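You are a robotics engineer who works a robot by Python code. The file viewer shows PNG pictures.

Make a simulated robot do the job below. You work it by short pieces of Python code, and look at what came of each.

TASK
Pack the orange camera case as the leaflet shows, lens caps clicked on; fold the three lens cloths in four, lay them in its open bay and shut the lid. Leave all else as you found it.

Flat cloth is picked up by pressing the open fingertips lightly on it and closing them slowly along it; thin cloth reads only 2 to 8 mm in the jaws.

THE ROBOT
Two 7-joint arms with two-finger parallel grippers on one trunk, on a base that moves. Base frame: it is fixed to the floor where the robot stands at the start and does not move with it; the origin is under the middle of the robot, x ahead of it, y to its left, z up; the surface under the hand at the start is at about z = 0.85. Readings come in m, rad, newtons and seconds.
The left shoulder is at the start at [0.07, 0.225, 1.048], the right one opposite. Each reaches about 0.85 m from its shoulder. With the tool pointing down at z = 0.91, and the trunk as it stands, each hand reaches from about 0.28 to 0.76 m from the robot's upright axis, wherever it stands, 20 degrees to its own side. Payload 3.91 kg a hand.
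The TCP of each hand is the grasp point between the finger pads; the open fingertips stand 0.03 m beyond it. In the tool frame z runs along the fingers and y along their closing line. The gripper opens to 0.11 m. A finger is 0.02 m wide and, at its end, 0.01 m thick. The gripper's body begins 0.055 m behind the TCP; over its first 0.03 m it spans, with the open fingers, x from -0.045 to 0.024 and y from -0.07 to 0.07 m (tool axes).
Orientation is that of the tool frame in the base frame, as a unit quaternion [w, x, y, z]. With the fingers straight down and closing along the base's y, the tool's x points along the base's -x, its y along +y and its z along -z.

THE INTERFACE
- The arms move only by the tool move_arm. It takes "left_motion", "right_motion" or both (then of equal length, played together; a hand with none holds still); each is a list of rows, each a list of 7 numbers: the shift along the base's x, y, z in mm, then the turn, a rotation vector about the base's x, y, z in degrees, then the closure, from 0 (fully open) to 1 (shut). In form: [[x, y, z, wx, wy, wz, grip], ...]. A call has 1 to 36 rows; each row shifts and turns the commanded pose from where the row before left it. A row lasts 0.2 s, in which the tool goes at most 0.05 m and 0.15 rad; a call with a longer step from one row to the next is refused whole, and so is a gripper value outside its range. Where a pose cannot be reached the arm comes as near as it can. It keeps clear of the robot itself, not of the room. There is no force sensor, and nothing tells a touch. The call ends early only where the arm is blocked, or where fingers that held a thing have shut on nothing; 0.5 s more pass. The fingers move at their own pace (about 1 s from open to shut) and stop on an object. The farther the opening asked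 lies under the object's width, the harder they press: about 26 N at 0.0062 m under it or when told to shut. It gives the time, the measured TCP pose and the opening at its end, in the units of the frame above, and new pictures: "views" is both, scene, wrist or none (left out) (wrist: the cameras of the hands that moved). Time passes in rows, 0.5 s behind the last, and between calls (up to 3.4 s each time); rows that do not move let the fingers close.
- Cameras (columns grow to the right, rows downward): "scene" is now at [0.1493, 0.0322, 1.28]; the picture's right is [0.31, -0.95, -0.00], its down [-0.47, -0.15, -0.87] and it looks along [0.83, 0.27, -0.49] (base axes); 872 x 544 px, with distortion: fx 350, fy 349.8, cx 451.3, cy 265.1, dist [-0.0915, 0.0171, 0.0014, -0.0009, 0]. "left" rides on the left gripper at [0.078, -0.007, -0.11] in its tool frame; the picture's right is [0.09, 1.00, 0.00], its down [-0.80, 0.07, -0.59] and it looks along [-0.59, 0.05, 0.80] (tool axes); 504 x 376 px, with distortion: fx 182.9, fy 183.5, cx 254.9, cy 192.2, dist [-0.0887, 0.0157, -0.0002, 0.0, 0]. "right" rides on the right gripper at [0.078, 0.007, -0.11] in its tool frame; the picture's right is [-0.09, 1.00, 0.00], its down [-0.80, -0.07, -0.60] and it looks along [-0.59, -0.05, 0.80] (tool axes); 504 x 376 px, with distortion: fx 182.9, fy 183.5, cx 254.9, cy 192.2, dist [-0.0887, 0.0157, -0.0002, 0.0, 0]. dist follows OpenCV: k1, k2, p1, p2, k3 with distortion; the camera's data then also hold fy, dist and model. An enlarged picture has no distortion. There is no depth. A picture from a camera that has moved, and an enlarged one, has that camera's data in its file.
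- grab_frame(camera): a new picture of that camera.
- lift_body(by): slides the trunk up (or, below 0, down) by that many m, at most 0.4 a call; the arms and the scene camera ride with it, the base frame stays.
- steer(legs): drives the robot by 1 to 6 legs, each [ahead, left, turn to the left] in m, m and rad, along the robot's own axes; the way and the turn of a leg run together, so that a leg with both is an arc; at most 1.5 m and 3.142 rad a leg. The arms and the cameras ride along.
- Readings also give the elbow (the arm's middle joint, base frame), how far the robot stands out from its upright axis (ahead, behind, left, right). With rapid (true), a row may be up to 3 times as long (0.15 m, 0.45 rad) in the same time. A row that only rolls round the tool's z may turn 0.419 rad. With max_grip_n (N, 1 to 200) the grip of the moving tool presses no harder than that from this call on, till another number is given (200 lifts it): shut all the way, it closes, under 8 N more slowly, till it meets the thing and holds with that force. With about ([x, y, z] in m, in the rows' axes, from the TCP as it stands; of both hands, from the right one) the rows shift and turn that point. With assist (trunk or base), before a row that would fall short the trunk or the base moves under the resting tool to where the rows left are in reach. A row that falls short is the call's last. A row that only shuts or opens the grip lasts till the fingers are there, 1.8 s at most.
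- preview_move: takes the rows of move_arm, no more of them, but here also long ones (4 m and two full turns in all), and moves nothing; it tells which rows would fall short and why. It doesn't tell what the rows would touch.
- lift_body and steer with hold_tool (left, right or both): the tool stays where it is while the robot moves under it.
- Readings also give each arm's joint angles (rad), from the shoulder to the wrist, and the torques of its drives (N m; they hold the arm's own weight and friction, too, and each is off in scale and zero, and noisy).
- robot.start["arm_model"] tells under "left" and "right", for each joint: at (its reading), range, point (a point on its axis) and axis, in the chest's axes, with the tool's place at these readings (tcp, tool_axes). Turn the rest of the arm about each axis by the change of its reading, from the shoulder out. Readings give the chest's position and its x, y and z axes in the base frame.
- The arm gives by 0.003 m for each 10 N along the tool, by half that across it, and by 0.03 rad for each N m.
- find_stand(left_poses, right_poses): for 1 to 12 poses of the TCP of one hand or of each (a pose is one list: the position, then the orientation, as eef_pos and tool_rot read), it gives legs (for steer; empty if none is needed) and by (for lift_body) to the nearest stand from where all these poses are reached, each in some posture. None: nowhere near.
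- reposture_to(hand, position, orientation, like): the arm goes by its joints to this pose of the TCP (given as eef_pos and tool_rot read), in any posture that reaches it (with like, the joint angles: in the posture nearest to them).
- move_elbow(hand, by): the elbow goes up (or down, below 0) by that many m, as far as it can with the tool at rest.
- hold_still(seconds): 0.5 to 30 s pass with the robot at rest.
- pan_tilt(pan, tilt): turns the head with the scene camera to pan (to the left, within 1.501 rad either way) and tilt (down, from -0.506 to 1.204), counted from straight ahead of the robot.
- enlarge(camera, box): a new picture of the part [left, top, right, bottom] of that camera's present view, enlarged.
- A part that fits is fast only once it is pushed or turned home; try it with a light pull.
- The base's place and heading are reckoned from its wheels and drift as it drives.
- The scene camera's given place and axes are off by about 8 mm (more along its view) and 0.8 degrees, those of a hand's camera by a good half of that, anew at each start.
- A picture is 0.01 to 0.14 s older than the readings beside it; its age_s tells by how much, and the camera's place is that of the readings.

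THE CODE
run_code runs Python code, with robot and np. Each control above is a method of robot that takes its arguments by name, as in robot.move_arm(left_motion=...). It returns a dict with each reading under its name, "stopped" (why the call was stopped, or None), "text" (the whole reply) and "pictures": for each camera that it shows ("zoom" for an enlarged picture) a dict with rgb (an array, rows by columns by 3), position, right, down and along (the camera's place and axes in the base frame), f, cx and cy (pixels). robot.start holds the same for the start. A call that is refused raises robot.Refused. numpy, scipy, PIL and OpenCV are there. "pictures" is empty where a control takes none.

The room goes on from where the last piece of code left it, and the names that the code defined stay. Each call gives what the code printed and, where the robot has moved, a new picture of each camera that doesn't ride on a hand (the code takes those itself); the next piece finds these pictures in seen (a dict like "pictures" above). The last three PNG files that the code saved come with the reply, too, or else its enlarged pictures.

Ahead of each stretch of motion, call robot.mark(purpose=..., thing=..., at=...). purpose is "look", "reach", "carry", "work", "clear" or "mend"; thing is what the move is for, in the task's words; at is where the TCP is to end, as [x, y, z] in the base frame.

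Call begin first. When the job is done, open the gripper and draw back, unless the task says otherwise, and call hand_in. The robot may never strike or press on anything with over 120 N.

Request:
begin()

```text
The code runs in /workdir/runs/start0.
time: 0.0
left_eef_pos: [0.4505, 0.4172, 0.9983]
left_tool_rot: [-0.002, -0.001, 1.0, -0.001]
left_finger_gap: 0.1098
left_joint angles: [2.398, -0.239, 1.932, 1.623, 1.408, 0.789, -2.868]
left_joint torques: [12.45, -3.55, -4.68, -5.31, -0.09, 0.01, -0.04]
left_elbow: [0.275, 0.172, 1.261]
right_eef_pos: [0.3082, -0.0071, 1.2005]
right_tool_rot: [-0.001, 0.001, 1.0, 0.001]
right_finger_gap: 0.1098
right_joint angles: [2.84, 0.227, -2.183, 1.508, 1.412, 1.951, -0.819]
right_joint torques: [10.38, 3.15, 1.92, -5.93, 0.0, -0.03, -0.07]
right_elbow: [0.169, -0.277, 1.327]
trunk travel left (down, up): [-0.543, 0.397]
robot x, y, heading: [0.0, -0.0008, -0.003]
stands out: [0.5, 0.26, 0.49, 0.35]
chest position: [0.0036, 0.0009, 1.048]
chest axes: [[1.0, 0.0, -0.0034], [0.0, 1.0, -0.0009], [0.0034, 0.0009, 1.0]]
head pan, tilt: [0.316, 0.513]
at 0 s; pictures: scene
```

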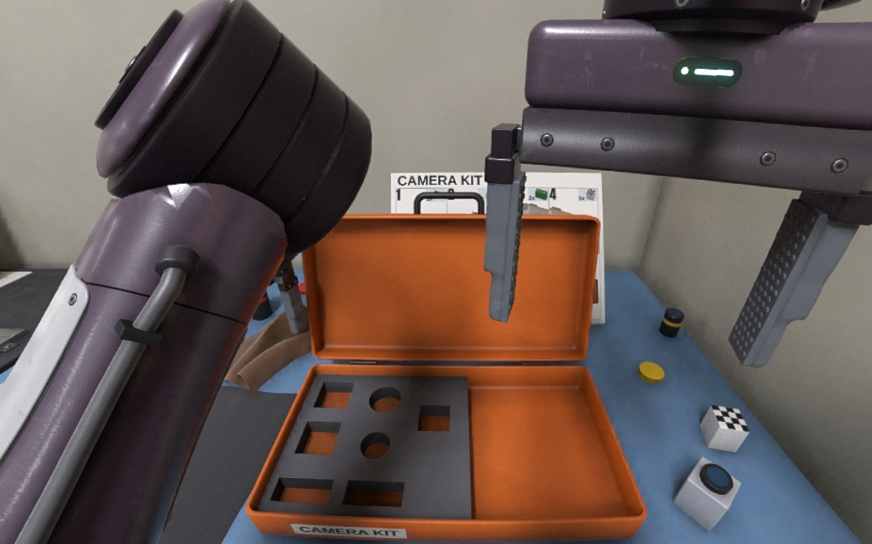

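```python
import json
from PIL import Image
s=robot.start
for k,v in s.items():
    if k not in('pictures','text'): print(k,v)
print(s['pictures'].keys())
print({k:v for k,v in s['pictures']['scene'].items() if k!='rgb'})
for c in ['left','right']:
    r=robot.grab_frame(camera=c)
    p=r['pictures'][c]
    print({k:v for k,v in p.items() if k!='rgb'})
    Image.fromarray(p['rgb']).resize((1008,752),Image.LANCZOS).save(c+'.png')
```

```text
stopped None
time 0.0
left_eef_pos [0.4505, 0.4172, 0.9983]
left_tool_rot [-0.002, -0.001, 1.0, -0.001]
left_finger_gap 0.1098
left_joint angles [2.398, -0.239, 1.932, 1.623, 1.408, 0.789, -2.868]
left_joint torques [12.45, -3.55, -4.68, -5.31, -0.09, 0.01, -0.04]
left_elbow [0.275, 0.172, 1.261]
right_eef_pos [0.3082, -0.0071, 1.2005]
right_tool_rot [-0.001, 0.001, 1.0, 0.001]
right_finger_gap 0.1098
right_joint angles [2.84, 0.227, -2.183, 1.508, 1.412, 1.951, -0.819]
right_joint torques [10.38, 3.15, 1.92, -5.93, 0.0, -0.03, -0.07]
right_elbow [0.169, -0.277, 1.327]
trunk travel left (down, up) [-0.543, 0.397]
robot x, y, heading [0.0, -0.0008, -0.003]
stands out [0.5, 0.26, 0.49, 0.35]
chest position [0.0036, 0.0009, 1.048]
chest axes [[1.0, 0.0, -0.0034], [0.0, 1.0, -0.0009], [0.0034, 0.0009, 1.0]]
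head pan, tilt [0.316, 0.513]
arm_model {'left': {'at': [2.39843, -0.23928, 1.93138, 1.62403, 1.409, 0.78959, -2.86845], 'range': [[-1.15192, 2.96706], [-0.40143, 2.56563], [-2.56563, 2.56563], [0.03491, 2.51327], [-1.46608, 1.46608], [-2.00713, 2.00713], [-3.00197, 3.00197]], 'point': [[0.0664, 0.1541, 0.0006], [0.0664, 0.2241, 0.0006], [0.1253, 0.2027, 0.0652], [0.271, 0.171, 0.2144], [0.3913, 0.4295, 0.1969], [0.4429, 0.4153, 0.1443], [0.4431, 0.4154, 0.0893]], 'axis': [[0.0, -1.0, -0.0009], [-0.7387, -0.0006, 0.6741], [-0.6549, 0.2377, -0.7174], [-0.6348, 0.3421, 0.6928], [-0.6757, 0.189, -0.7125], [0.2676, 0.9635, 0.0018], [-0.0038, -0.0008, 1.0]], 'slides': [False, False, False, False, False, False, False], 'tcp': [0.4436, 0.4155, -0.0457], 'tool_axes': [[-1.0, -0.0023, -0.0038], [-0.0023, 1.0, 0.0008], [0.0038, 0.0008, -1.0]]}, 'right': {'at': [2.8393, 0.22742, -2.18376, 1.50814, 1.4118, 1.95215, -0.81838], 'range': [[-1.15192, 2.96706], [-0.40143, 2.56563], [-2.56563, 2.56563], [0.03491, 2.51327], [-1.46608, 1.46608], [-2.00713, 2.00713], [-3.00197, 3.00197]], 'point': [[0.0664, -0.1559, 0.0003], [0.0664, -0.2259, 0.0002], [0.0922, -0.2463, 0.084], [0.1645, -0.2778, 0.2796], [0.3464, -0.0607, 0.3169], [0.2987, -0.0099, 0.3448], [0.2991, -0.0097, 0.2898]], 'axis': [[0.0, -1.0, -0.0009], [0.9557, 0.0003, -0.2944], [0.2868, -0.2262, 0.9309], [-0.7435, 0.5602, 0.3652], [0.2485, -0.2756, 0.9286], [-0.7308, -0.6826, -0.007], [0.006, 0.0039, -1.0]], 'slides': [False, False, False, False, False, False, False], 'tcp': [0.2999, -0.0092, 0.1548], 'tool_axes': [[-1.0, 0.001, -0.006], [0.001, 1.0, 0.0039], [0.006, 0.0039, -1.0]]}}
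dict_keys(['scene', 'right', 'left'])
{'position': array([0.1493, 0.0322, 1.28  ]), 'right': array([ 3.115e-01, -9.503e-01, -3.000e-04]), 'down': array([-0.469 , -0.1535, -0.8698]), 'along': array([ 0.8265,  0.271 , -0.4935]), 'f': 350.0, 'cx': 451.3, 'cy': 265.1, 'fy': 349.8, 'dist': array([-0.0915,  0.0171,  0.0014, -0.0009,  0.    ]), 'model': 'radial', 'age_s': 0.032}
{'position': array([0.3723, 0.4094, 1.1082]), 'right': array([-0.0896,  0.996 , -0.0011]), 'down': array([0.8024, 0.0729, 0.5924]), 'along': array([ 0.59  ,  0.0521, -0.8057]), 'f': 182.9, 'cx': 254.9, 'cy': 192.2, 'fy': 183.5, 'dist': array([-0.0887,  0.0157, -0.0002,  0.    ,  0.    ]), 'model': 'radial', 'age_s': 0.046}
{'position': array([2.3070e-01, 4.0000e-04, 1.3104e+00]), 'right': array([0.0893, 0.996 , 0.0015]), 'down': array([ 0.8012, -0.0728,  0.594 ]), 'along': array([ 0.5917, -0.0518, -0.8045]), 'f': 182.9, 'cx': 254.9, 'cy': 192.2, 'fy': 183.5, 'dist': array([-0.0887,  0.0157, -0.0002,  0.    ,  0.    ]), 'model': 'radial', 'age_s': 0.022}
at 0 s; pictures: left.png, right.png
```

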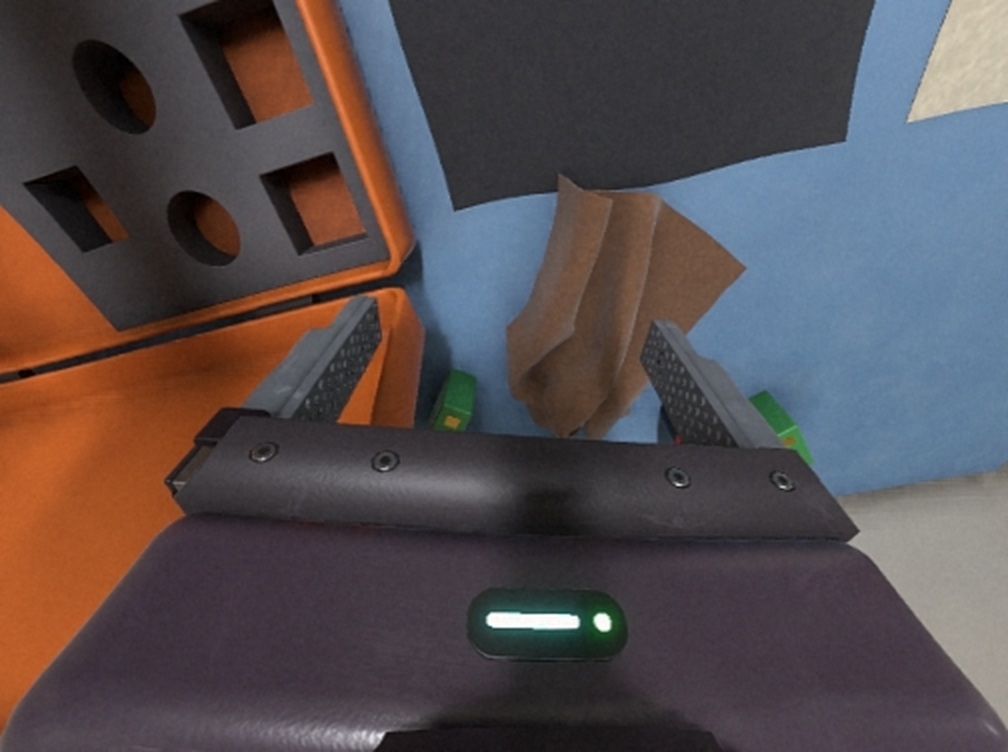

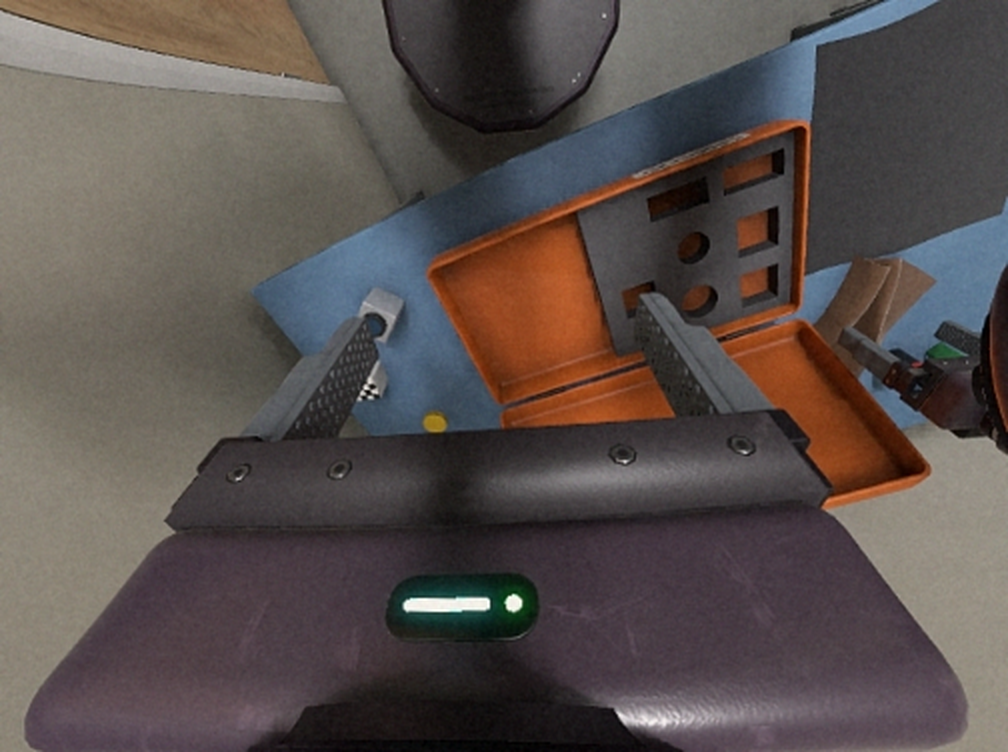

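```python
import cv2
def save(p,name,scale=1):
    im=Image.fromarray(p['rgb'])
    if scale!=1: im=im.resize((int(im.width*scale),int(im.height*scale)),Image.LANCZOS)
    im.save(name+'.png')
P={}
P['s0']=robot.grab_frame(camera='scene')['pictures']['scene']
P['l0']=robot.grab_frame(camera='left')['pictures']['left']
P['r0']=robot.grab_frame(camera='right')['pictures']['right']
r=robot.enlarge(camera='scene',box=[380,160,620,330]); save(r['pictures']['zoom'],'z1')
print(r['pictures']['zoom']['rgb'].shape,{k:v for k,v in r['pictures']['zoom'].items() if k!='rgb'})
r=robot.enlarge(camera='scene',box=[600,280,872,544]); save(r['pictures']['zoom'],'z2')
r=robot.enlarge(camera='scene',box=[220,340,660,544]); save(r['pictures']['zoom'],'z3')
```

```text
(545, 872, 3) {'position': array([0.1493, 0.0322, 1.28  ]), 'right': array([ 3.115e-01, -9.503e-01, -3.000e-04]), 'down': array([-0.469 , -0.1535, -0.8698]), 'along': array([ 0.8265,  0.271 , -0.4935]), 'f': 1088.9, 'cx': 277.1, 'cy': 338.2, 'age_s': 0.032}
at 0 s; pictures: z1.png, z2.png, z3.png
```

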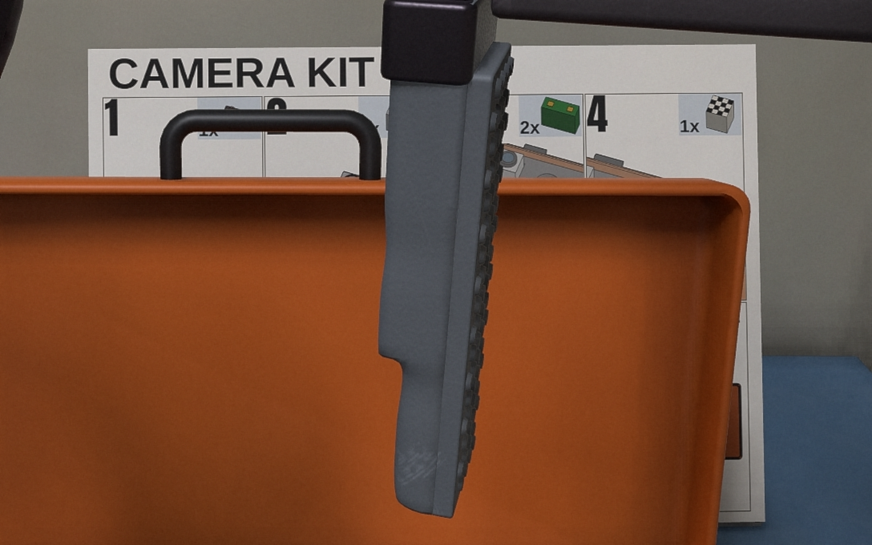

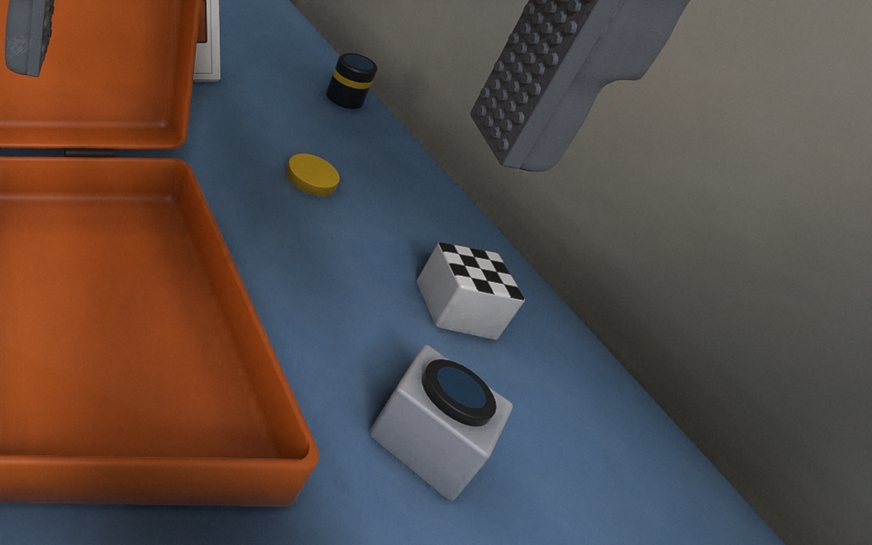

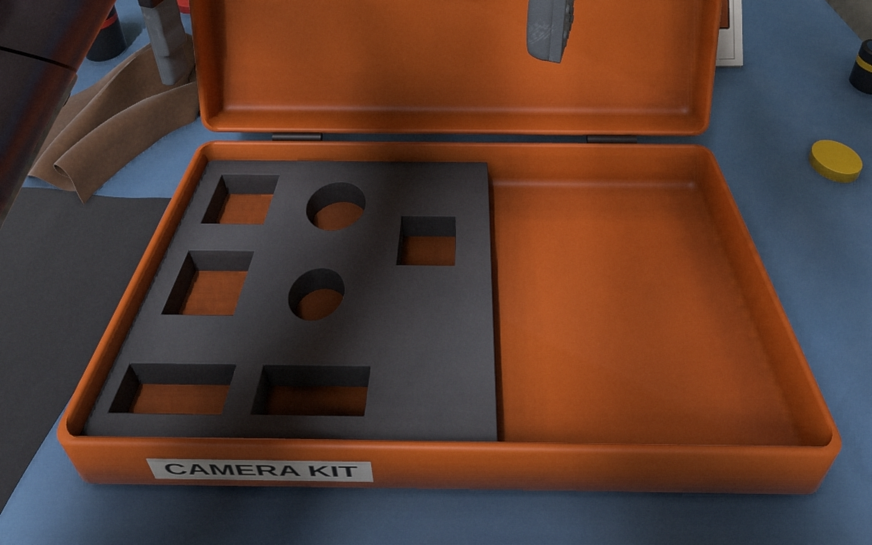

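```python
from scipy.spatial.transform import Rotation as Rot
np.set_printoptions(precision=4,suppress=True,linewidth=150)
def Kof(p): return np.array([[p['f'],0,p['cx']],[0,p.get('fy',p['f']),p['cy']],[0,0,1.]])
def Dof(p): return np.array(p['dist'],float) if 'dist' in p and p['dist'] is not None else np.zeros(5)
def Rof(p): return np.array([p['right'],p['down'],p['along']],float).T
def ray(p,uv):
    x=cv2.undistortPointsIter(np.array([[uv]],float),Kof(p),Dof(p),None,None,(cv2.TERM_CRITERIA_COUNT|cv2.TERM_CRITERIA_EPS,100,1e-9))[0,0]
    d=Rof(p)@np.array([x[0],x[1],1.]); return np.array(p['position'],float),d/np.linalg.norm(d)
def onz(p,uv,z):
    o,d=ray(p,uv); return o+d*(z-o[2])/d[2]
def proj(p,X):
    X=np.atleast_2d(np.array(X,float)); Xc=(X-np.array(p['position']))@Rof(p)
    return cv2.projectPoints(Xc,np.zeros(3),np.zeros(3),Kof(p),Dof(p))[0][:,0]
def tri(obs):
    A=np.zeros((3,3));b=np.zeros(3);rs=[]
    for p,uv in obs:
        o,d=ray(p,uv);M=np.eye(3)-np.outer(d,d);A+=M;b+=M@o;rs.append((o,M))
    X=np.linalg.solve(A,b); return X,[round(float(np.linalg.norm(M@(X-o))),4) for o,M in rs]
s0=P['s0']
for n,uv,z in [('caseFL',(247,512),.89),('caseFR',(646,513),.89),('caseBR',(585,367),.89),('caseBL',(313,367),.89),('cam',(715,478),.89),('cube',(728,418),.885),('ycap',(651,370),.86),('ylens',(673,314),.89),('leafBR',(605,323),.85),('tablecorner',(634,272),.85)]:
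    print(n,onz(s0,uv,z))
print(tri([(s0,(646,513)),(P['r0'],(214,134))]),tri([(s0,(247,512)),(P['r0'],(404,61))]),tri([(s0,(599,219)),(P['r0'],(214,134))]))
print('lid top left',tri([(s0,(300,215)),(P['r0'],(465,236))]))
robot.mark(purpose='look',thing='table and parts',at=s['left_eef_pos'])
r=robot.pan_tilt(pan=1.1,tilt=0.6); P['s1']=r['pictures']['scene']
```

```text
caseFL [0.243  0.2861 0.89  ]
caseFR [ 0.371  -0.1079  0.89  ]
caseBR [ 0.5687 -0.0433  0.89  ]
caseBL [0.4407 0.3479 0.89  ]
cam [ 0.4315 -0.1905  0.89  ]
cube [ 0.5311 -0.2354  0.885 ]
ycap [ 0.625 -0.155  0.86 ]
ylens [ 0.7561 -0.2057  0.89  ]
leafBR [ 0.745  -0.0894  0.85  ]
tablecorner [ 0.9776 -0.1711  0.85  ]
(array([ 0.3548, -0.0988,  0.9178]), [0.001, 0.001]) (array([0.2423, 0.2853, 0.9003]), [0.005, 0.005]) (array([0.2496, 0.003 , 1.2473]), [0.0182, 0.0182])
lid top left (array([0.5295, 0.391 , 1.0989]), [0.0031, 0.0031])
at 2 s; pictures: scene
```

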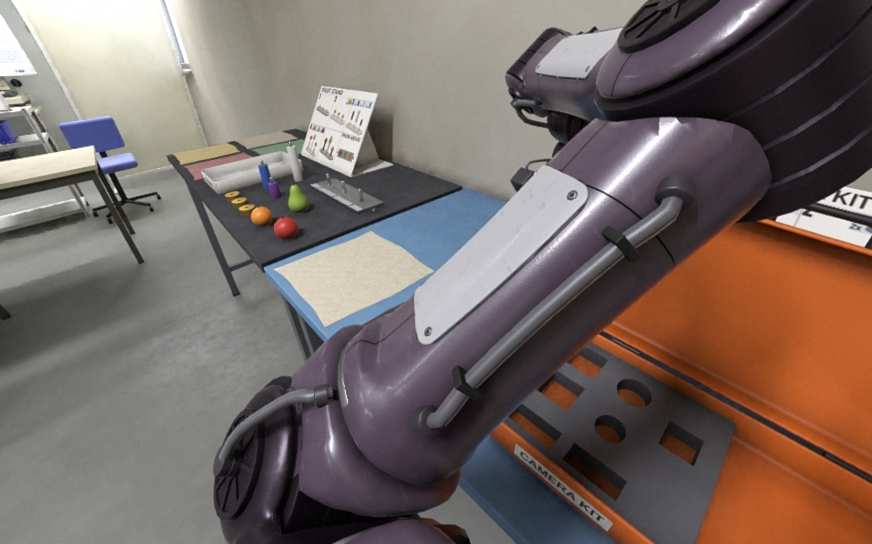

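```python
AM=s['arm_model']
def fk(hand,q,full=False):
    m=AM[hand];T=np.eye(4);pts=[]
    for i in range(7):
        a=np.array(m['axis'][i]);a=a/np.linalg.norm(a);p=np.array(m['point'][i])
        pts.append(T[:3,:3]@p+T[:3,3])
        R=Rot.from_rotvec(a*(q[i]-m['at'][i])).as_matrix();Ti=np.eye(4);Ti[:3,:3]=R;Ti[:3,3]=p-R@p
        T=T@Ti
    pos=T[:3,:3]@np.array(m['tcp'])+T[:3,3];R=T[:3,:3]@np.array(m['tool_axes']).T
    return (pos,R,np.array(pts)) if full else (pos,R)
for h in('left','right'):
    print(fk(h,np.zeros(7),True))
th=np.radians(18.0);U=np.array([np.cos(th),np.sin(th),0]);V=np.array([-np.sin(th),np.cos(th),0])
def uv(X): return np.array([X@U,X@V,X[2]])
s1=P['s1'];l0=P['l0'];r0=P['r0']
for n,p,px,z in [('tabFL',s1,(263,267),.85),('tabBL',s1,(463,188),.85),('beige',s1,(274,268),.85),('beige',s1,(371,231),.85),('beige',s1,(433,271),.85),('beige',s1,(326,327),.85),('tabFR',r0,(126,145),.85),('tabF',r0,(395,21),.85),
 ('blk',l0,(227,105),.85),('blk',l0,(423,70),.85),('beige',l0,(454,61),.85),('brown',l0,(372,134),.85),('brown',l0,(280,87),.85),('brown',l0,(285,218),.85),('bat',l0,(228,195),.87),('bat',l0,(388,205),.87),('back',l0,(460,242),.85),('blk',r0,(408,22),.85),('blk',r0,(404,137),.85)]:
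    X=onz(p,px,z);print(n,X,uv(X))
r=robot.enlarge(camera='scene',box=[290,70,410,190]); save(r['pictures']['zoom'],'z1')
r=robot.enlarge(camera='right',box=[150,0,350,150]); save(r['pictures']['zoom'],'z2')
r=robot.enlarge(camera='left',box=[200,70,420,240]); save(r['pictures']['zoom'],'z3')
```

```text
(array([ 0.0693,  0.2248, -0.8493]), array([[-1.    , -0.0001,  0.0034],
       [-0.0001,  1.    ,  0.0009],
       [-0.0034,  0.0009, -1.    ]]), array([[ 0.0664,  0.1541,  0.0006],
       [ 0.0664,  0.2241,  0.0007],
       [ 0.0667,  0.2242, -0.0893],
       [ 0.0875,  0.2243, -0.2992],
       [ 0.0685,  0.2246, -0.5842],
       [ 0.0686,  0.2246, -0.6593],
       [ 0.0689,  0.2246, -0.7143]]))
(array([ 0.0695, -0.2251, -0.8497]), array([[-1.    , -0.0001,  0.0036],
       [-0.0001,  1.    ,  0.0011],
       [-0.0036,  0.0011, -1.    ]]), array([[ 0.0664, -0.1559,  0.0003],
       [ 0.0664, -0.2259,  0.0003],
       [ 0.0667, -0.2258, -0.0898],
       [ 0.0875, -0.2257, -0.2996],
       [ 0.0685, -0.2254, -0.5847],
       [ 0.0687, -0.2253, -0.6597],
       [ 0.069 , -0.2252, -0.7147]]))
tabFL [0.0101 0.8129 0.85  ] [0.2608 0.77   0.85  ]
tabBL [0.6021 0.9953 0.85  ] [0.8802 0.7606 0.85  ]
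beige [0.0321 0.7973 0.85  ] [0.2769 0.7484 0.85  ]
beige [0.2658 0.857  0.85  ] [0.5176 0.7329 0.85  ]
beige [0.3319 0.6303 0.85  ] [0.5104 0.4969 0.85  ]
beige [0.1005 0.5644 0.85  ] [0.27   0.5057 0.85  ]
tabFR [ 0.3779 -0.3666  0.85  ] [ 0.2461 -0.4655  0.85  ]
tabF [0.1756 0.285  0.85  ] [0.2551 0.2168 0.85  ]
blk [0.4229 0.3767 0.85  ] [0.5186 0.2275 0.85  ]
blk [0.3524 0.6201 0.85  ] [0.5268 0.4809 0.85  ]
beige [0.338  0.6547 0.85  ] [0.5238 0.5182 0.85  ]
brown [0.4402 0.5884 0.85  ] [0.6005 0.4236 0.85  ]
brown [0.3953 0.4429 0.85  ] [0.5128 0.2991 0.85  ]
brown [0.6184 0.4906 0.85  ] [0.7398 0.2754 0.85  ]
bat [0.5564 0.3814 0.87  ] [0.647  0.1908 0.87  ]
bat [0.5535 0.6647 0.87  ] [0.7318 0.4611 0.87  ]
back [0.6691 0.9529 0.85  ] [0.9308 0.6995 0.85  ]
blk [0.1783 0.3123 0.85  ] [0.2661 0.242  0.85  ]
blk [0.4215 0.3893 0.85  ] [0.5212 0.24   0.85  ]
at 2 s; pictures: z1.png, z2.png, z3.png
```

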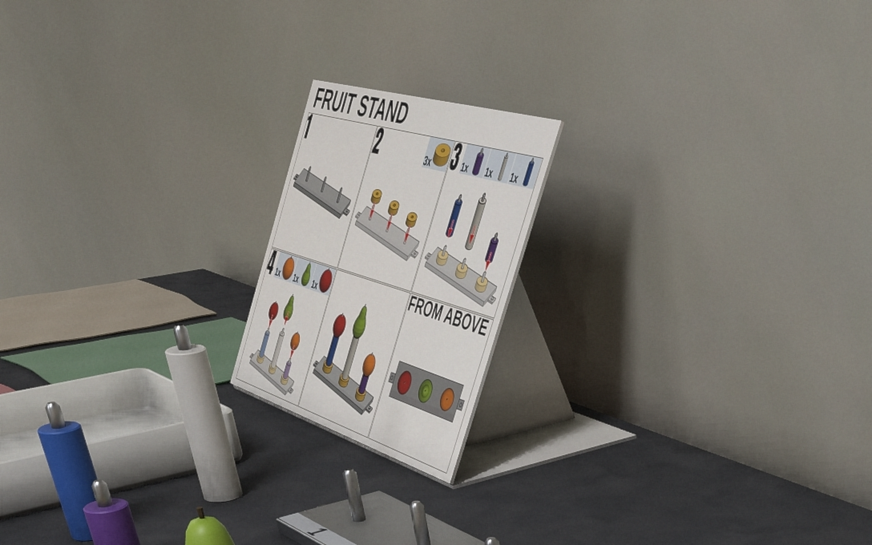

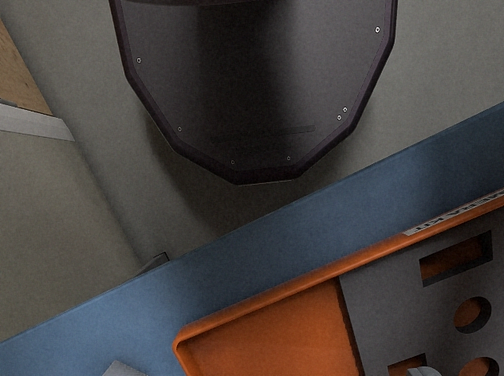

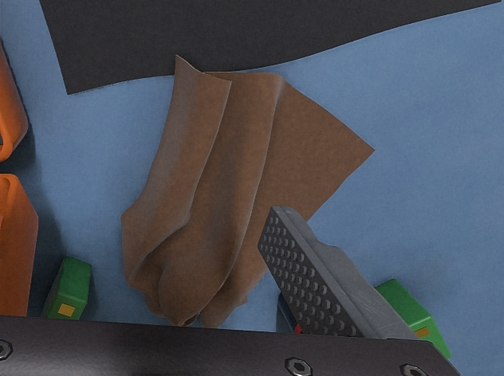

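```python
def show(r):
    for k in ['stopped','time','left_eef_pos','left_tool_rot','left_finger_gap','left_joint angles','left_elbow','right_eef_pos','right_tool_rot','right_finger_gap','right_joint angles','right_elbow','robot x, y, heading','chest position','head pan, tilt','stands out']:
        print(k,r.get(k))
robot.mark(purpose='look',thing='camera case, parts and leaflet',at=s['left_eef_pos'])
r=robot.lift_body(by=0.25,hold_tool='both'); show(r)
r=robot.pan_tilt(pan=0.32,tilt=1.15); P['s2']=r['pictures']['scene']
```

```text
stopped None
time 2.2
left_eef_pos [0.4502, 0.4174, 0.9982]
left_tool_rot [-0.002, -0.002, 1.0, -0.001]
left_finger_gap 0.1098
left_joint angles [2.389, -0.241, 1.929, 1.63, 1.405, 0.78, -2.875]
left_elbow [0.277, 0.171, 1.263]
right_eef_pos [0.3081, -0.0068, 1.2004]
right_tool_rot [-0.001, 0.001, 1.0, 0.001]
right_finger_gap 0.1098
right_joint angles [2.841, 0.22, -2.197, 1.513, 1.443, 1.943, -0.798]
right_elbow [0.169, -0.275, 1.332]
robot x, y, heading [0.0, -0.0008, -0.003]
chest position [0.0036, 0.001, 1.0519]
head pan, tilt [1.1, 0.602]
stands out [0.5, 0.26, 0.49, 0.35]
at 4 s; pictures: scene
```

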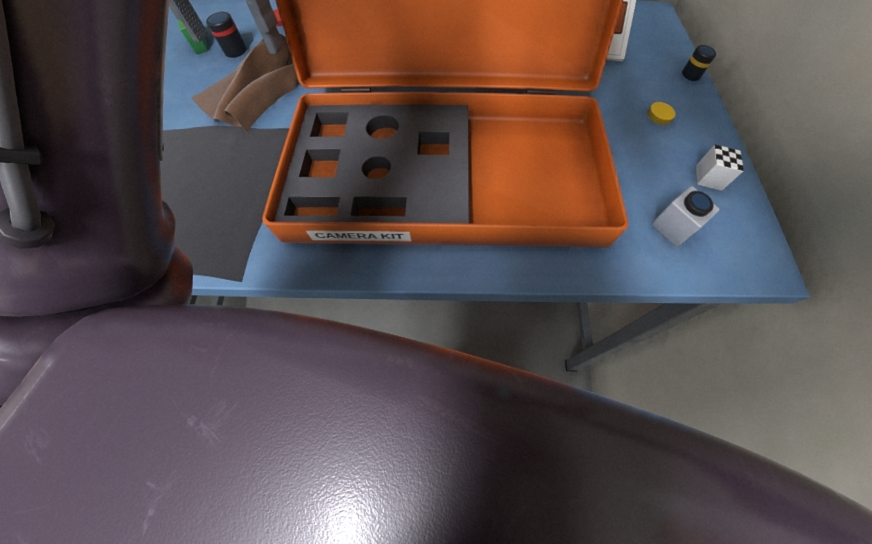

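```python
print(r['text'])
print(uv(onz(P['s2'],(807,297),.85)),uv(onz(P['s2'],(200,291),.85)))
r=robot.lift_body(by=0.25); print(r['text'])
r=robot.steer(legs=[[0.04,0.006,0.318]]); print(r['text'])
r=robot.pan_tilt(pan=0.0,tilt=0.85); P['s3']=r['pictures']['scene']
for c in ['left','right']:
    P[c[0]+'3']=robot.grab_frame(camera=c)['pictures'][c]; save(P[c[0]+'3'],c,2)
```

```text
time: 3.8
left_eef_pos: [0.4504, 0.4173, 0.9985]
left_tool_rot: [-0.002, -0.001, 1.0, -0.001]
left_finger_gap: 0.1098
left_joint angles: [2.391, -0.241, 1.929, 1.63, 1.405, 0.782, -2.875]
left_joint torques: [12.54, -3.06, -4.91, -5.38, -0.03, 0.02, -0.08]
left_elbow: [0.277, 0.171, 1.263]
right_eef_pos: [0.3083, -0.0069, 1.2006]
right_tool_rot: [-0.001, 0.001, 1.0, 0.001]
right_finger_gap: 0.1098
right_joint angles: [2.841, 0.22, -2.196, 1.513, 1.442, 1.944, -0.799]
right_joint torques: [10.53, 3.32, 1.83, -6.24, 0.01, -0.05, -0.01]
right_elbow: [0.169, -0.275, 1.332]
trunk travel left (down, up): [-0.549, 0.391]
robot x, y, heading: [0.0, -0.0008, -0.003]
stands out: [0.5, 0.26, 0.49, 0.35]
chest position: [0.0037, 0.0009, 1.0518]
chest axes: [[1.0, 0.0, -0.0035], [0.0, 1.0, -0.0009], [0.0035, 0.0009, 1.0]]
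head pan, tilt: [0.319, 1.148]
[ 0.2441 -0.4597  0.85  ] [0.2493 0.2875 0.85  ]
time: 7.4
left_eef_pos: [0.451, 0.4177, 1.2475]
left_tool_rot: [-0.003, -0.001, 1.0, -0.001]
left_finger_gap: 0.1098
left_joint angles: [2.388, -0.243, 1.93, 1.637, 1.4, 0.777, -2.882]
left_joint torques: [13.1, -3.51, -4.8, -4.93, 0.04, 0.02, -0.12]
left_elbow: [0.278, 0.171, 1.514]
right_eef_pos: [0.3092, -0.0072, 1.4498]
right_tool_rot: [-0.001, 0.001, 1.0, 0.001]
right_finger_gap: 0.1098
right_joint angles: [2.831, 0.223, -2.185, 1.518, 1.459, 1.953, -0.771]
right_joint torques: [10.64, 3.64, 2.38, -5.84, -0.1, 0.01, -0.09]
right_elbow: [0.171, -0.276, 1.582]
trunk travel left (down, up): [-0.799, 0.141]
robot x, y, heading: [0.0, -0.0008, -0.003]
stands out: [0.5, 0.26, 0.49, 0.35]
chest position: [0.0049, 0.0012, 1.3033]
chest axes: [[1.0, 0.0, -0.0037], [0.0, 1.0, -0.0009], [0.0037, 0.0009, 1.0]]
head pan, tilt: [0.319, 1.148]
time: 9.4
left_eef_pos: [0.3324, 0.5516, 1.2477]
left_tool_rot: [-0.002, -0.162, 0.987, -0.001]
left_finger_gap: 0.1098
left_joint angles: [2.388, -0.243, 1.929, 1.637, 1.4, 0.778, -2.882]
left_joint torques: [13.23, -3.93, -5.41, -4.85, 0.04, -0.05, -0.13]
left_elbow: [0.247, 0.262, 1.514]
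right_eef_pos: [0.3331, 0.1037, 1.4502]
right_tool_rot: [-0.001, -0.161, 0.987, 0.0]
right_finger_gap: 0.1098
right_joint angles: [2.831, 0.223, -2.185, 1.518, 1.456, 1.953, -0.773]
right_joint torques: [10.96, 3.42, 2.32, -5.57, -0.03, -0.07, 0.01]
right_elbow: [0.288, -0.195, 1.582]
trunk travel left (down, up): [-0.799, 0.141]
robot x, y, heading: [0.0377, 0.0098, 0.323]
stands out: [0.5, 0.26, 0.49, 0.35]
chest position: [0.0423, 0.0147, 1.3033]
chest axes: [[0.948, 0.3183, -0.0037], [-0.3184, 0.948, -0.0012], [0.0031, 0.0023, 1.0]]
head pan, tilt: [0.319, 1.148]
at 11 s; pictures: scene, left.png, right.png
```

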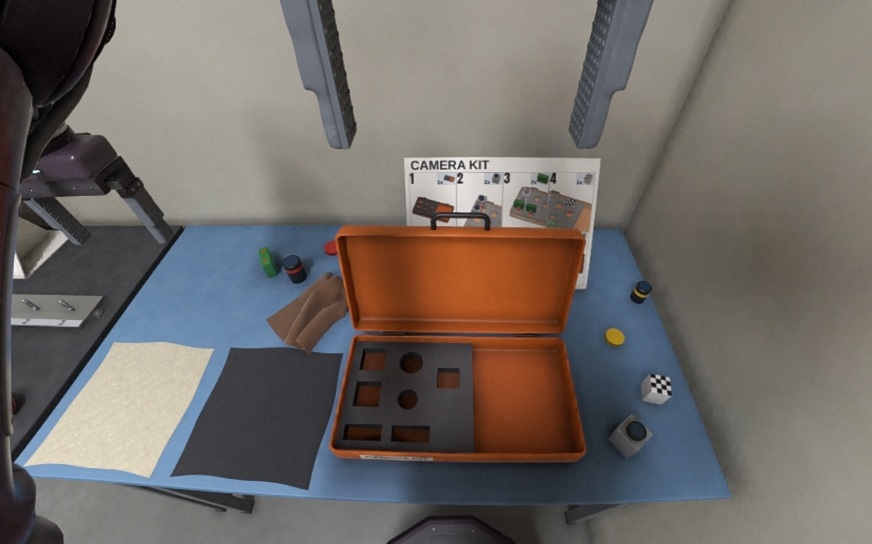

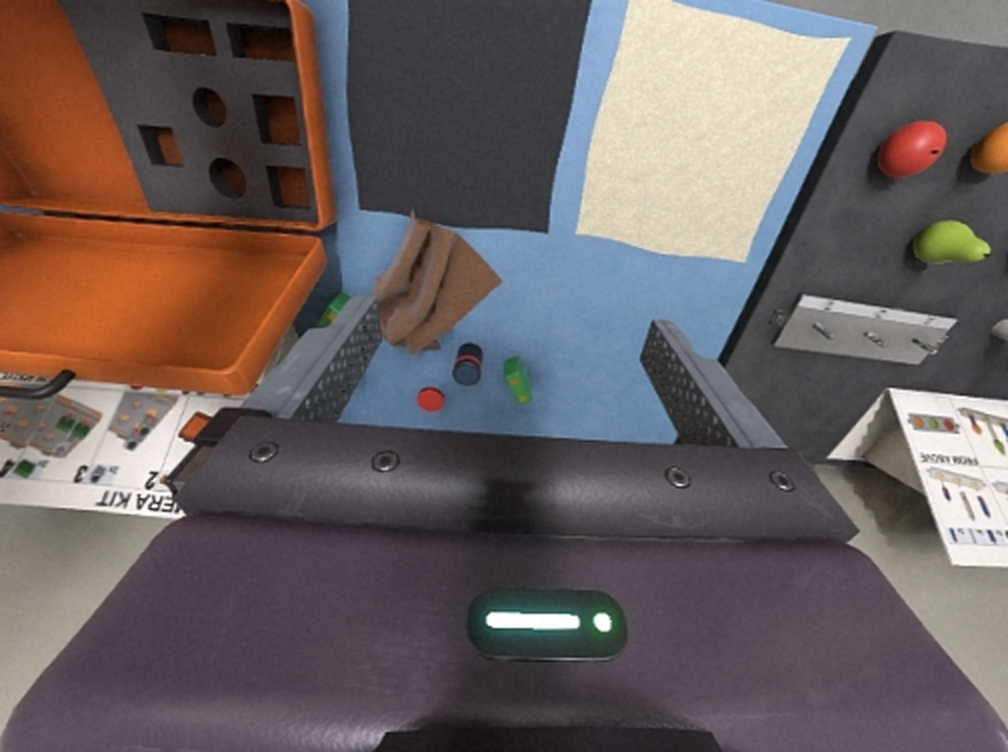

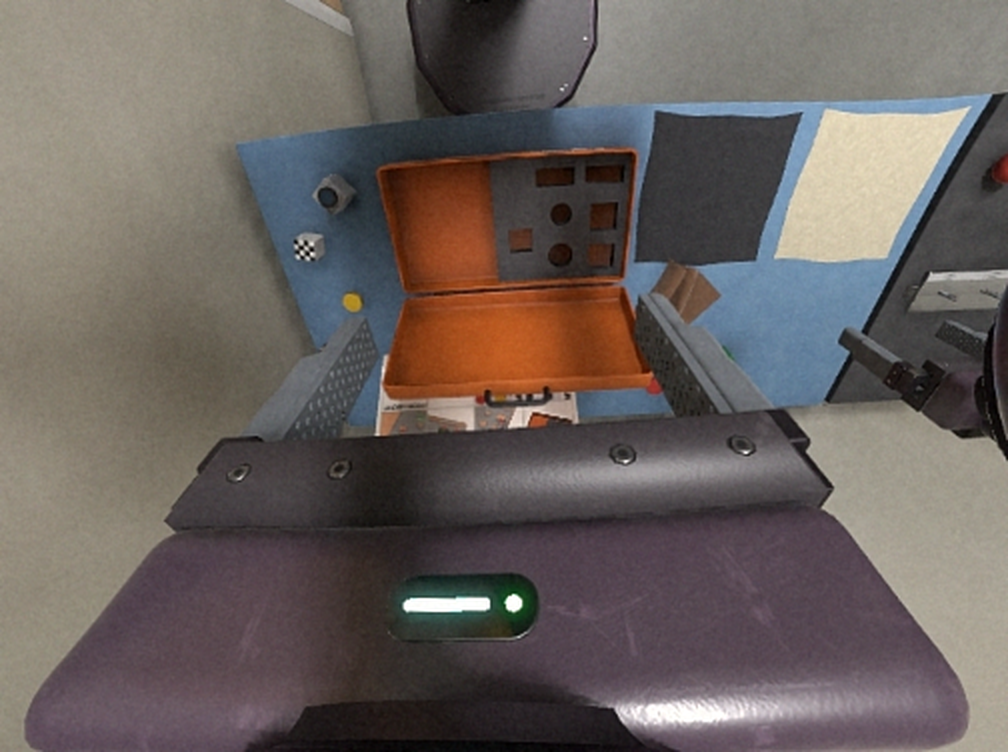

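```python
def zoom(cam,box,name):
    r=robot.enlarge(camera=cam,box=[int(round(b)) for b in box]); p=r['pictures']['zoom']; save(p,name); return p
P['z3a']=zoom('scene',[400,155,510,230],'z1')
P['z3b']=zoom('scene',[495,155,605,230],'z2')
P['z3c']=zoom('scene',[240,230,400,360],'z3')
```

```text
at 11 s; pictures: z1.png, z2.png, z3.png
```

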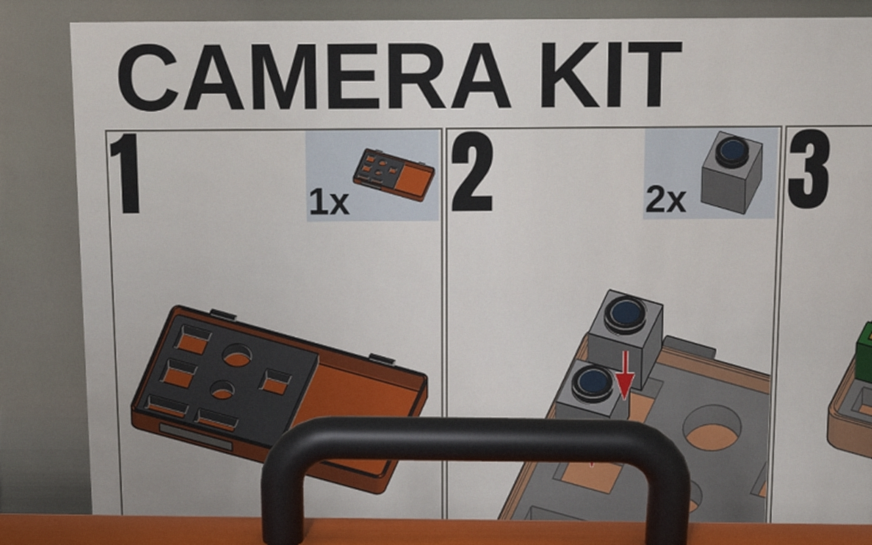

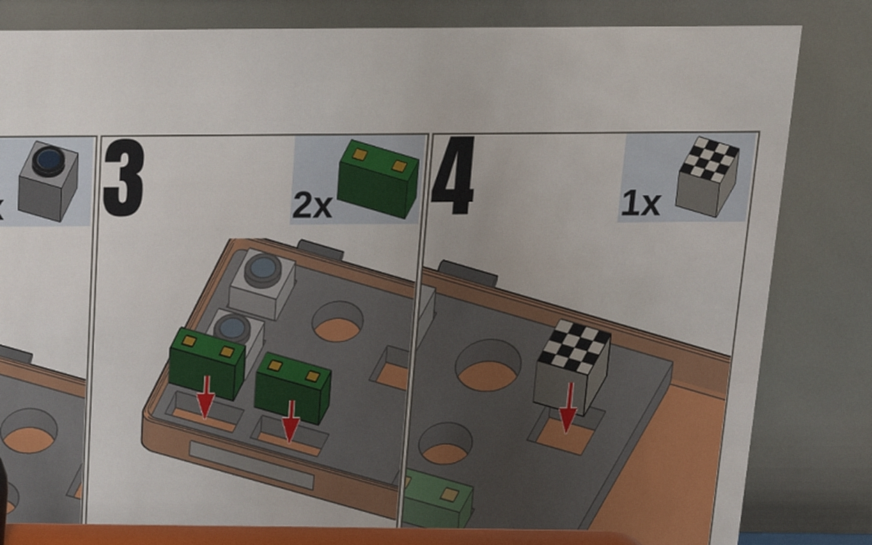

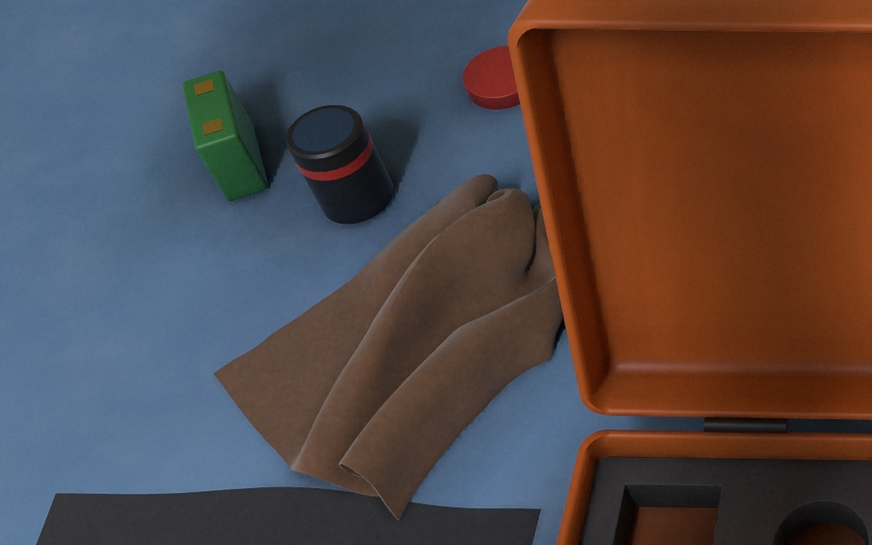

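```python
P['zl3']=zoom('left',[110,120,210,220],'z1')
P['zl3b']=zoom('left',[0,170,130,265],'z2')
P['zr3']=zoom('right',[180,170,340,230],'z3')
print(P['s3']['position'],P['s3']['along'])
```

```text
[0.1709 0.0575 1.5038] [ 0.6232  0.2078 -0.7539]
at 11 s; pictures: z1.png, z2.png, z3.png
```

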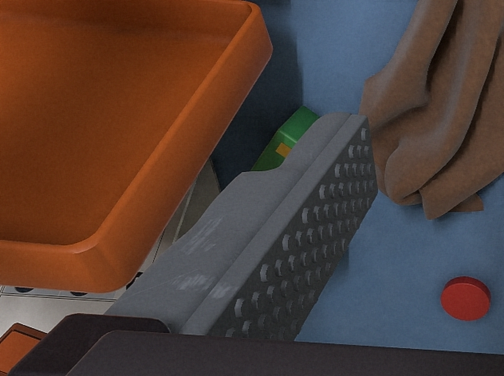

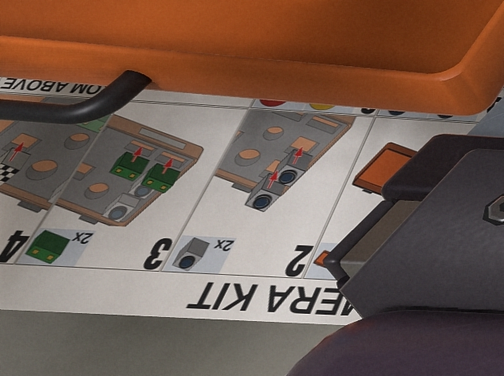

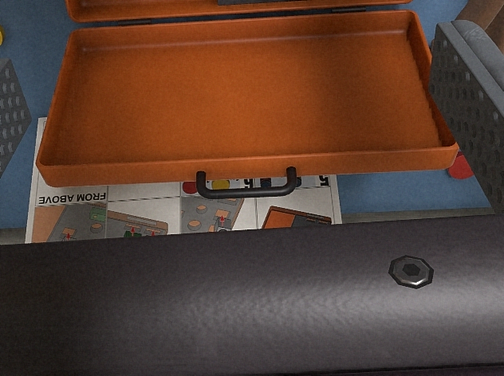

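```python
s3=P['s3'];l3=P['l3'];r3=P['r3'];s2=P['s2']
a=onz(s3,(730,497),.85);b=onz(s3,(170,487),.85);print('edge angle',np.degrees(np.arctan2(*( (b-a)[[1,0]])))-90)
th=np.radians(18.5);U=np.array([np.cos(th),np.sin(th),0]);V=np.array([-np.sin(th),np.cos(th),0]);Z=np.array([0,0,1.])
RW=Rot.from_rotvec([0,0,th])
def W(p): return RW.apply(np.array(p,float))
def uv(X): return RW.inv().apply(np.array(X,float))
def T(obs):
    X,e=tri(obs);return uv(X),e
print('leaf TL',T([(s0,(391,173)),(s3,(404,158))]))
print('leaf TR',T([(s0,(602,173)),(s3,(600,158))]))
print('leaf BR',T([(s0,(605,323)),(s3,(586,289))]))
print('lid TR',T([(s0,(600,218)),(s3,(584,235))]))
print('case FR',T([(s0,(646,513)),(s3,(585,455))]))
print('case FL',T([(s0,(247,512)),(s3,(330,450))]))
print('tab FR',T([(s2,(807,297)),(s3,(730,497))]))
print('ycap',T([(s0,(651,370)),(s3,(615,336))]))
print('cube',T([(s0,(728,418)),(s3,(660,385))]))
print('cam',T([(s0,(716,477)),(s3,(637,430))]))
print('ylens',T([(s0,(674,313)),(s3,(644,286))]))
print('rlens',T([(l3,(233.5,186)),(s3,(291.5,261))]))

R0=Rot.from_matrix(np.diag([-1.,1,-1]))
def ori(yaw=0,pitch=0,roll=0):
    # yaw about z in table frame; pitch>0: fingers lean forward (about the closing line); roll about the hand's forward axis
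    return RW*Rot.from_euler('z',yaw,degrees=True)*Rot.from_euler('y',-pitch,degrees=True)*Rot.from_euler('x',roll,degrees=True)*R0
def q2R(q): return Rot.from_quat([q[1],q[2],q[3],q[0]])
def R2q(R): x=R.as_quat(); return [float(x[3]),float(x[0]),float(x[1]),float(x[2])]
def ypr(R):
    e=(RW.inv()*R*R0.inv()).as_euler('ZYX',degrees=True); return np.array([e[0],-e[1],e[2]])
ST={}
CMD={}
def upd(r):
    for k,v in r.items():
        if k not in('pictures','text'): ST[k]=v
def sync(h=None):
    for hh in (['left','right'] if h is None else [h]):
        g=CMD[hh][2] if hh in CMD else 0.
        CMD[hh]=[np.array(ST[hh+'_eef_pos'],float),q2R(ST[hh+'_tool_rot']),g]
def st():
    for h in('left','right'):
        p=np.array(ST[h+'_eef_pos']);R=q2R(ST[h+'_tool_rot'])
        print(h,uv(p),'ypr',ypr(R).round(1),'gap',ST[h+'_finger_gap'],'err mm',((uv(p)-uv(CMD[h][0]))*1000).round(1),'q',ST[h+'_joint angles'],'elbow',uv(ST[h+'_elbow']).round(2))
    print('t',ST['time'],'stopped',ST['stopped'],'chest',uv(ST['chest position']))
def G(w): return float(np.clip(1-w/0.11,0,1))
def path(h,wps,start=None,acc=0.016):
    """wps: dicts p(table frame),R,g,v(m/row),b(blend radius). -> list of (p,R,g) per row"""
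    p,R,g=start if start is not None else CMD[h]
    ps=[np.array(p)];Rs=[R];gs=[g];vs=[None];bs=[0]
    for w in wps:
        ps.append(W(w['p']) if 'p' in w else ps[-1]+W(w.get('d',[0,0,0])));Rs.append(w.get('R',Rs[-1]));gs.append(w.get('g',gs[-1]));vs.append(w.get('v',0.044));bs.append(w.get('b',0.04))
    n=len(wps);L=[]
    for i in range(n):
        L.append(max(np.linalg.norm(ps[i+1]-ps[i]),(Rs[i+1]*Rs[i].inv()).magnitude()*0.34,1e-5))
    cum=np.concatenate([[0],np.cumsum(L)])
    def lin(sv):
        i=int(min(max(np.searchsorted(cum,sv,side='right')-1,0),n-1));t=np.clip((sv-cum[i])/L[i],0,1)
        return ps[i]+(ps[i+1]-ps[i])*t,Rot.from_rotvec((Rs[i+1]*Rs[i].inv()).as_rotvec()*t)*Rs[i],gs[i]+(gs[i+1]-gs[i])*t,vs[i+1]
    def at(sv):
        pp,RR,gg,vv=lin(sv)
        for k in range(1,n):
            b=min(bs[k],L[k-1]*.5,L[k]*.5)
            if b>1e-4 and abs(sv-cum[k])<b:
                t=(sv-cum[k]+b)/(2*b);A=lin(cum[k]-b)[0];C=lin(cum[k]+b)[0]
                pp=(1-t)**2*A+2*t*(1-t)*ps[k]+t*t*C
        return pp,RR,gg,vv
    S=np.linspace(0,cum[-1],400);ds=S[1]
    vm=np.array([lin(x)[3] for x in S]);vm[0]=min(vm[0],0.008);vm[-1]=min(vm[-1],0.004)
    for i in range(1,400): vm[i]=min(vm[i],np.sqrt(vm[i-1]**2+2*acc*ds))
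    for i in range(398,-1,-1): vm[i]=min(vm[i],np.sqrt(vm[i+1]**2+2*acc*ds))
    tt=np.concatenate([[0],np.cumsum(ds/((vm[1:]+vm[:-1])/2))]);N=max(1,int(np.ceil(tt[-1])))
    return [at(np.interp(tt[-1]*k/N,tt,S))[:3] for k in range(1,N+1)]
def torows(h,seq):
    p,R,g=CMD[h];rows=[]
    for (p2,R2,g2) in seq:
        rows.append([float(x) for x in (p2-p)*1000]+[float(x) for x in np.degrees((R2*R.inv()).as_rotvec())]+[float(np.clip(g2,0,1))]);p,R=p2,R2
    return rows
def stretch(h,seq,N):
    if len(seq)>=N: return seq
    full=[tuple(CMD[h])]+list(seq);out=[]
    for k in range(1,N+1):
        x=k*len(seq)/N;i=min(int(x),len(seq)-1);t=x-i;a,b=full[i],full[i+1]
        out.append((a[0]+(b[0]-a[0])*t,Rot.from_rotvec((b[1]*a[1].inv()).as_rotvec()*t)*a[1],a[2]+(b[2]-a[2])*t))
    return out
def play(left=None,right=None,preview=False,pad='stretch',views=None,**kw):
    seqs={h:q for h,q in(('left',left),('right',right)) if q}
    N=max(len(q) for q in seqs.values())
    for h in seqs:
        seqs[h]=stretch(h,seqs[h],N) if pad=='stretch' else list(seqs[h])+[seqs[h][-1]]*(N-len(seqs[h]))
    if preview:
        k=int(np.ceil(N/36));idx=list(range(k-1,N,k))
        if idx[-1]!=N-1: idx=idx[:35]+[N-1]
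        r=robot.preview_move(**{h+'_motion':torows(h,[q[i] for i in idx]) for h,q in seqs.items()});print('rows',N,'|',r['text']);return r
    for i in range(0,N,36):
        a={h+'_motion':torows(h,q[i:i+36]) for h,q in seqs.items()}
        if views and i+36>=N: a['views']=views
        r=robot.move_arm(**a,**kw);upd(r)
        for h,q in seqs.items(): CMD[h]=list(q[min(i+35,N-1)])
        if r['stopped']:
            print('STOPPED',r['stopped']);print(r['text']);sync();raise RuntimeError('stopped')
    return r
def go(h,wps,**kw): return play(**{h:path(h,wps)},**kw)
def go2(l,r,**kw): return play(left=path('left',l),right=path('right',r),**kw)
def grip(h,g,n=1,**kw):
    p,R,_=CMD[h];return play(**{h:[(p,R,g)]*n},**kw)
def mark(purpose,thing,at): robot.mark(purpose=purpose,thing=thing,at=[float(x) for x in W(at)])
def grab(c,key=None,name=None,scale=2):
    r=robot.grab_frame(camera=c);p=r['pictures'][c]
    if key: P[key]=p
    if name: save(p,name,scale)
    return p
r=robot.grab_frame(camera='scene');upd(r);print(r.keys())
```

```text
edge angle 17.560297196193233
leaf TL (array([0.8295, 0.098 , 1.1026]), [0.0014, 0.0014])
leaf TR (array([ 0.8353, -0.3214,  1.1034]), [0.0013, 0.0013])
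leaf BR (array([ 0.6707, -0.317 ,  0.8561]), [0.0, 0.0])
lid TR (array([ 0.5972, -0.2241,  1.102 ]), [0.0018, 0.0018])
case FR (array([ 0.3002, -0.2021,  0.928 ]), [0.0022, 0.0022])
case FL (array([0.316 , 0.1928, 0.8969]), [0.0031, 0.0031])
tab FR (array([ 0.2402, -0.4677,  0.846 ]), [0.0015, 0.0015])
ycap (array([ 0.5432, -0.3464,  0.8598]), [0.001, 0.001])
cube (array([ 0.4193, -0.3816,  0.8973]), [0.0017, 0.0017])
cam (array([ 0.3391, -0.3061,  0.9089]), [0.0017, 0.0017])
ylens (array([ 0.6514, -0.4367,  0.8924]), [0.0006, 0.0006])
rlens (array([0.7213, 0.3739, 0.9041]), [0.0044, 0.0044])
dict_keys(['stopped', 'text', 'taken', 'pictures'])
at 11 s; pictures: none, as the robot has not moved
```

```python
r=robot.hold_still(seconds=0.5);upd(r);sync();st()
P['z3cam']=zoom('scene',[580,365,720,465],'z1')
P['z3pk']=zoom('scene',[320,325,520,465],'z2')
P['zr3cam']=zoom('right',[135,75,205,165],'z3')
```

```text
left [0.4902 0.417  1.2482] ypr [ 0.1 -0.2 -0.1] gap 0.1098 err mm [0. 0. 0.] q [2.388, -0.243, 1.929, 1.635, 1.401, 0.778, -2.882] elbow [0.32 0.17 1.51]
right [ 0.3486 -0.008   1.4504] ypr [ 0.  -0.1  0.1] gap 0.1098 err mm [0. 0. 0.] q [2.831, 0.223, -2.185, 1.518, 1.456, 1.953, -0.773] elbow [ 0.21 -0.28  1.58]
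t 11.1 stopped None chest [ 0.0445 -0.      1.3033]
at 11 s; pictures: scene, z1.png, z2.png, z3.png
```

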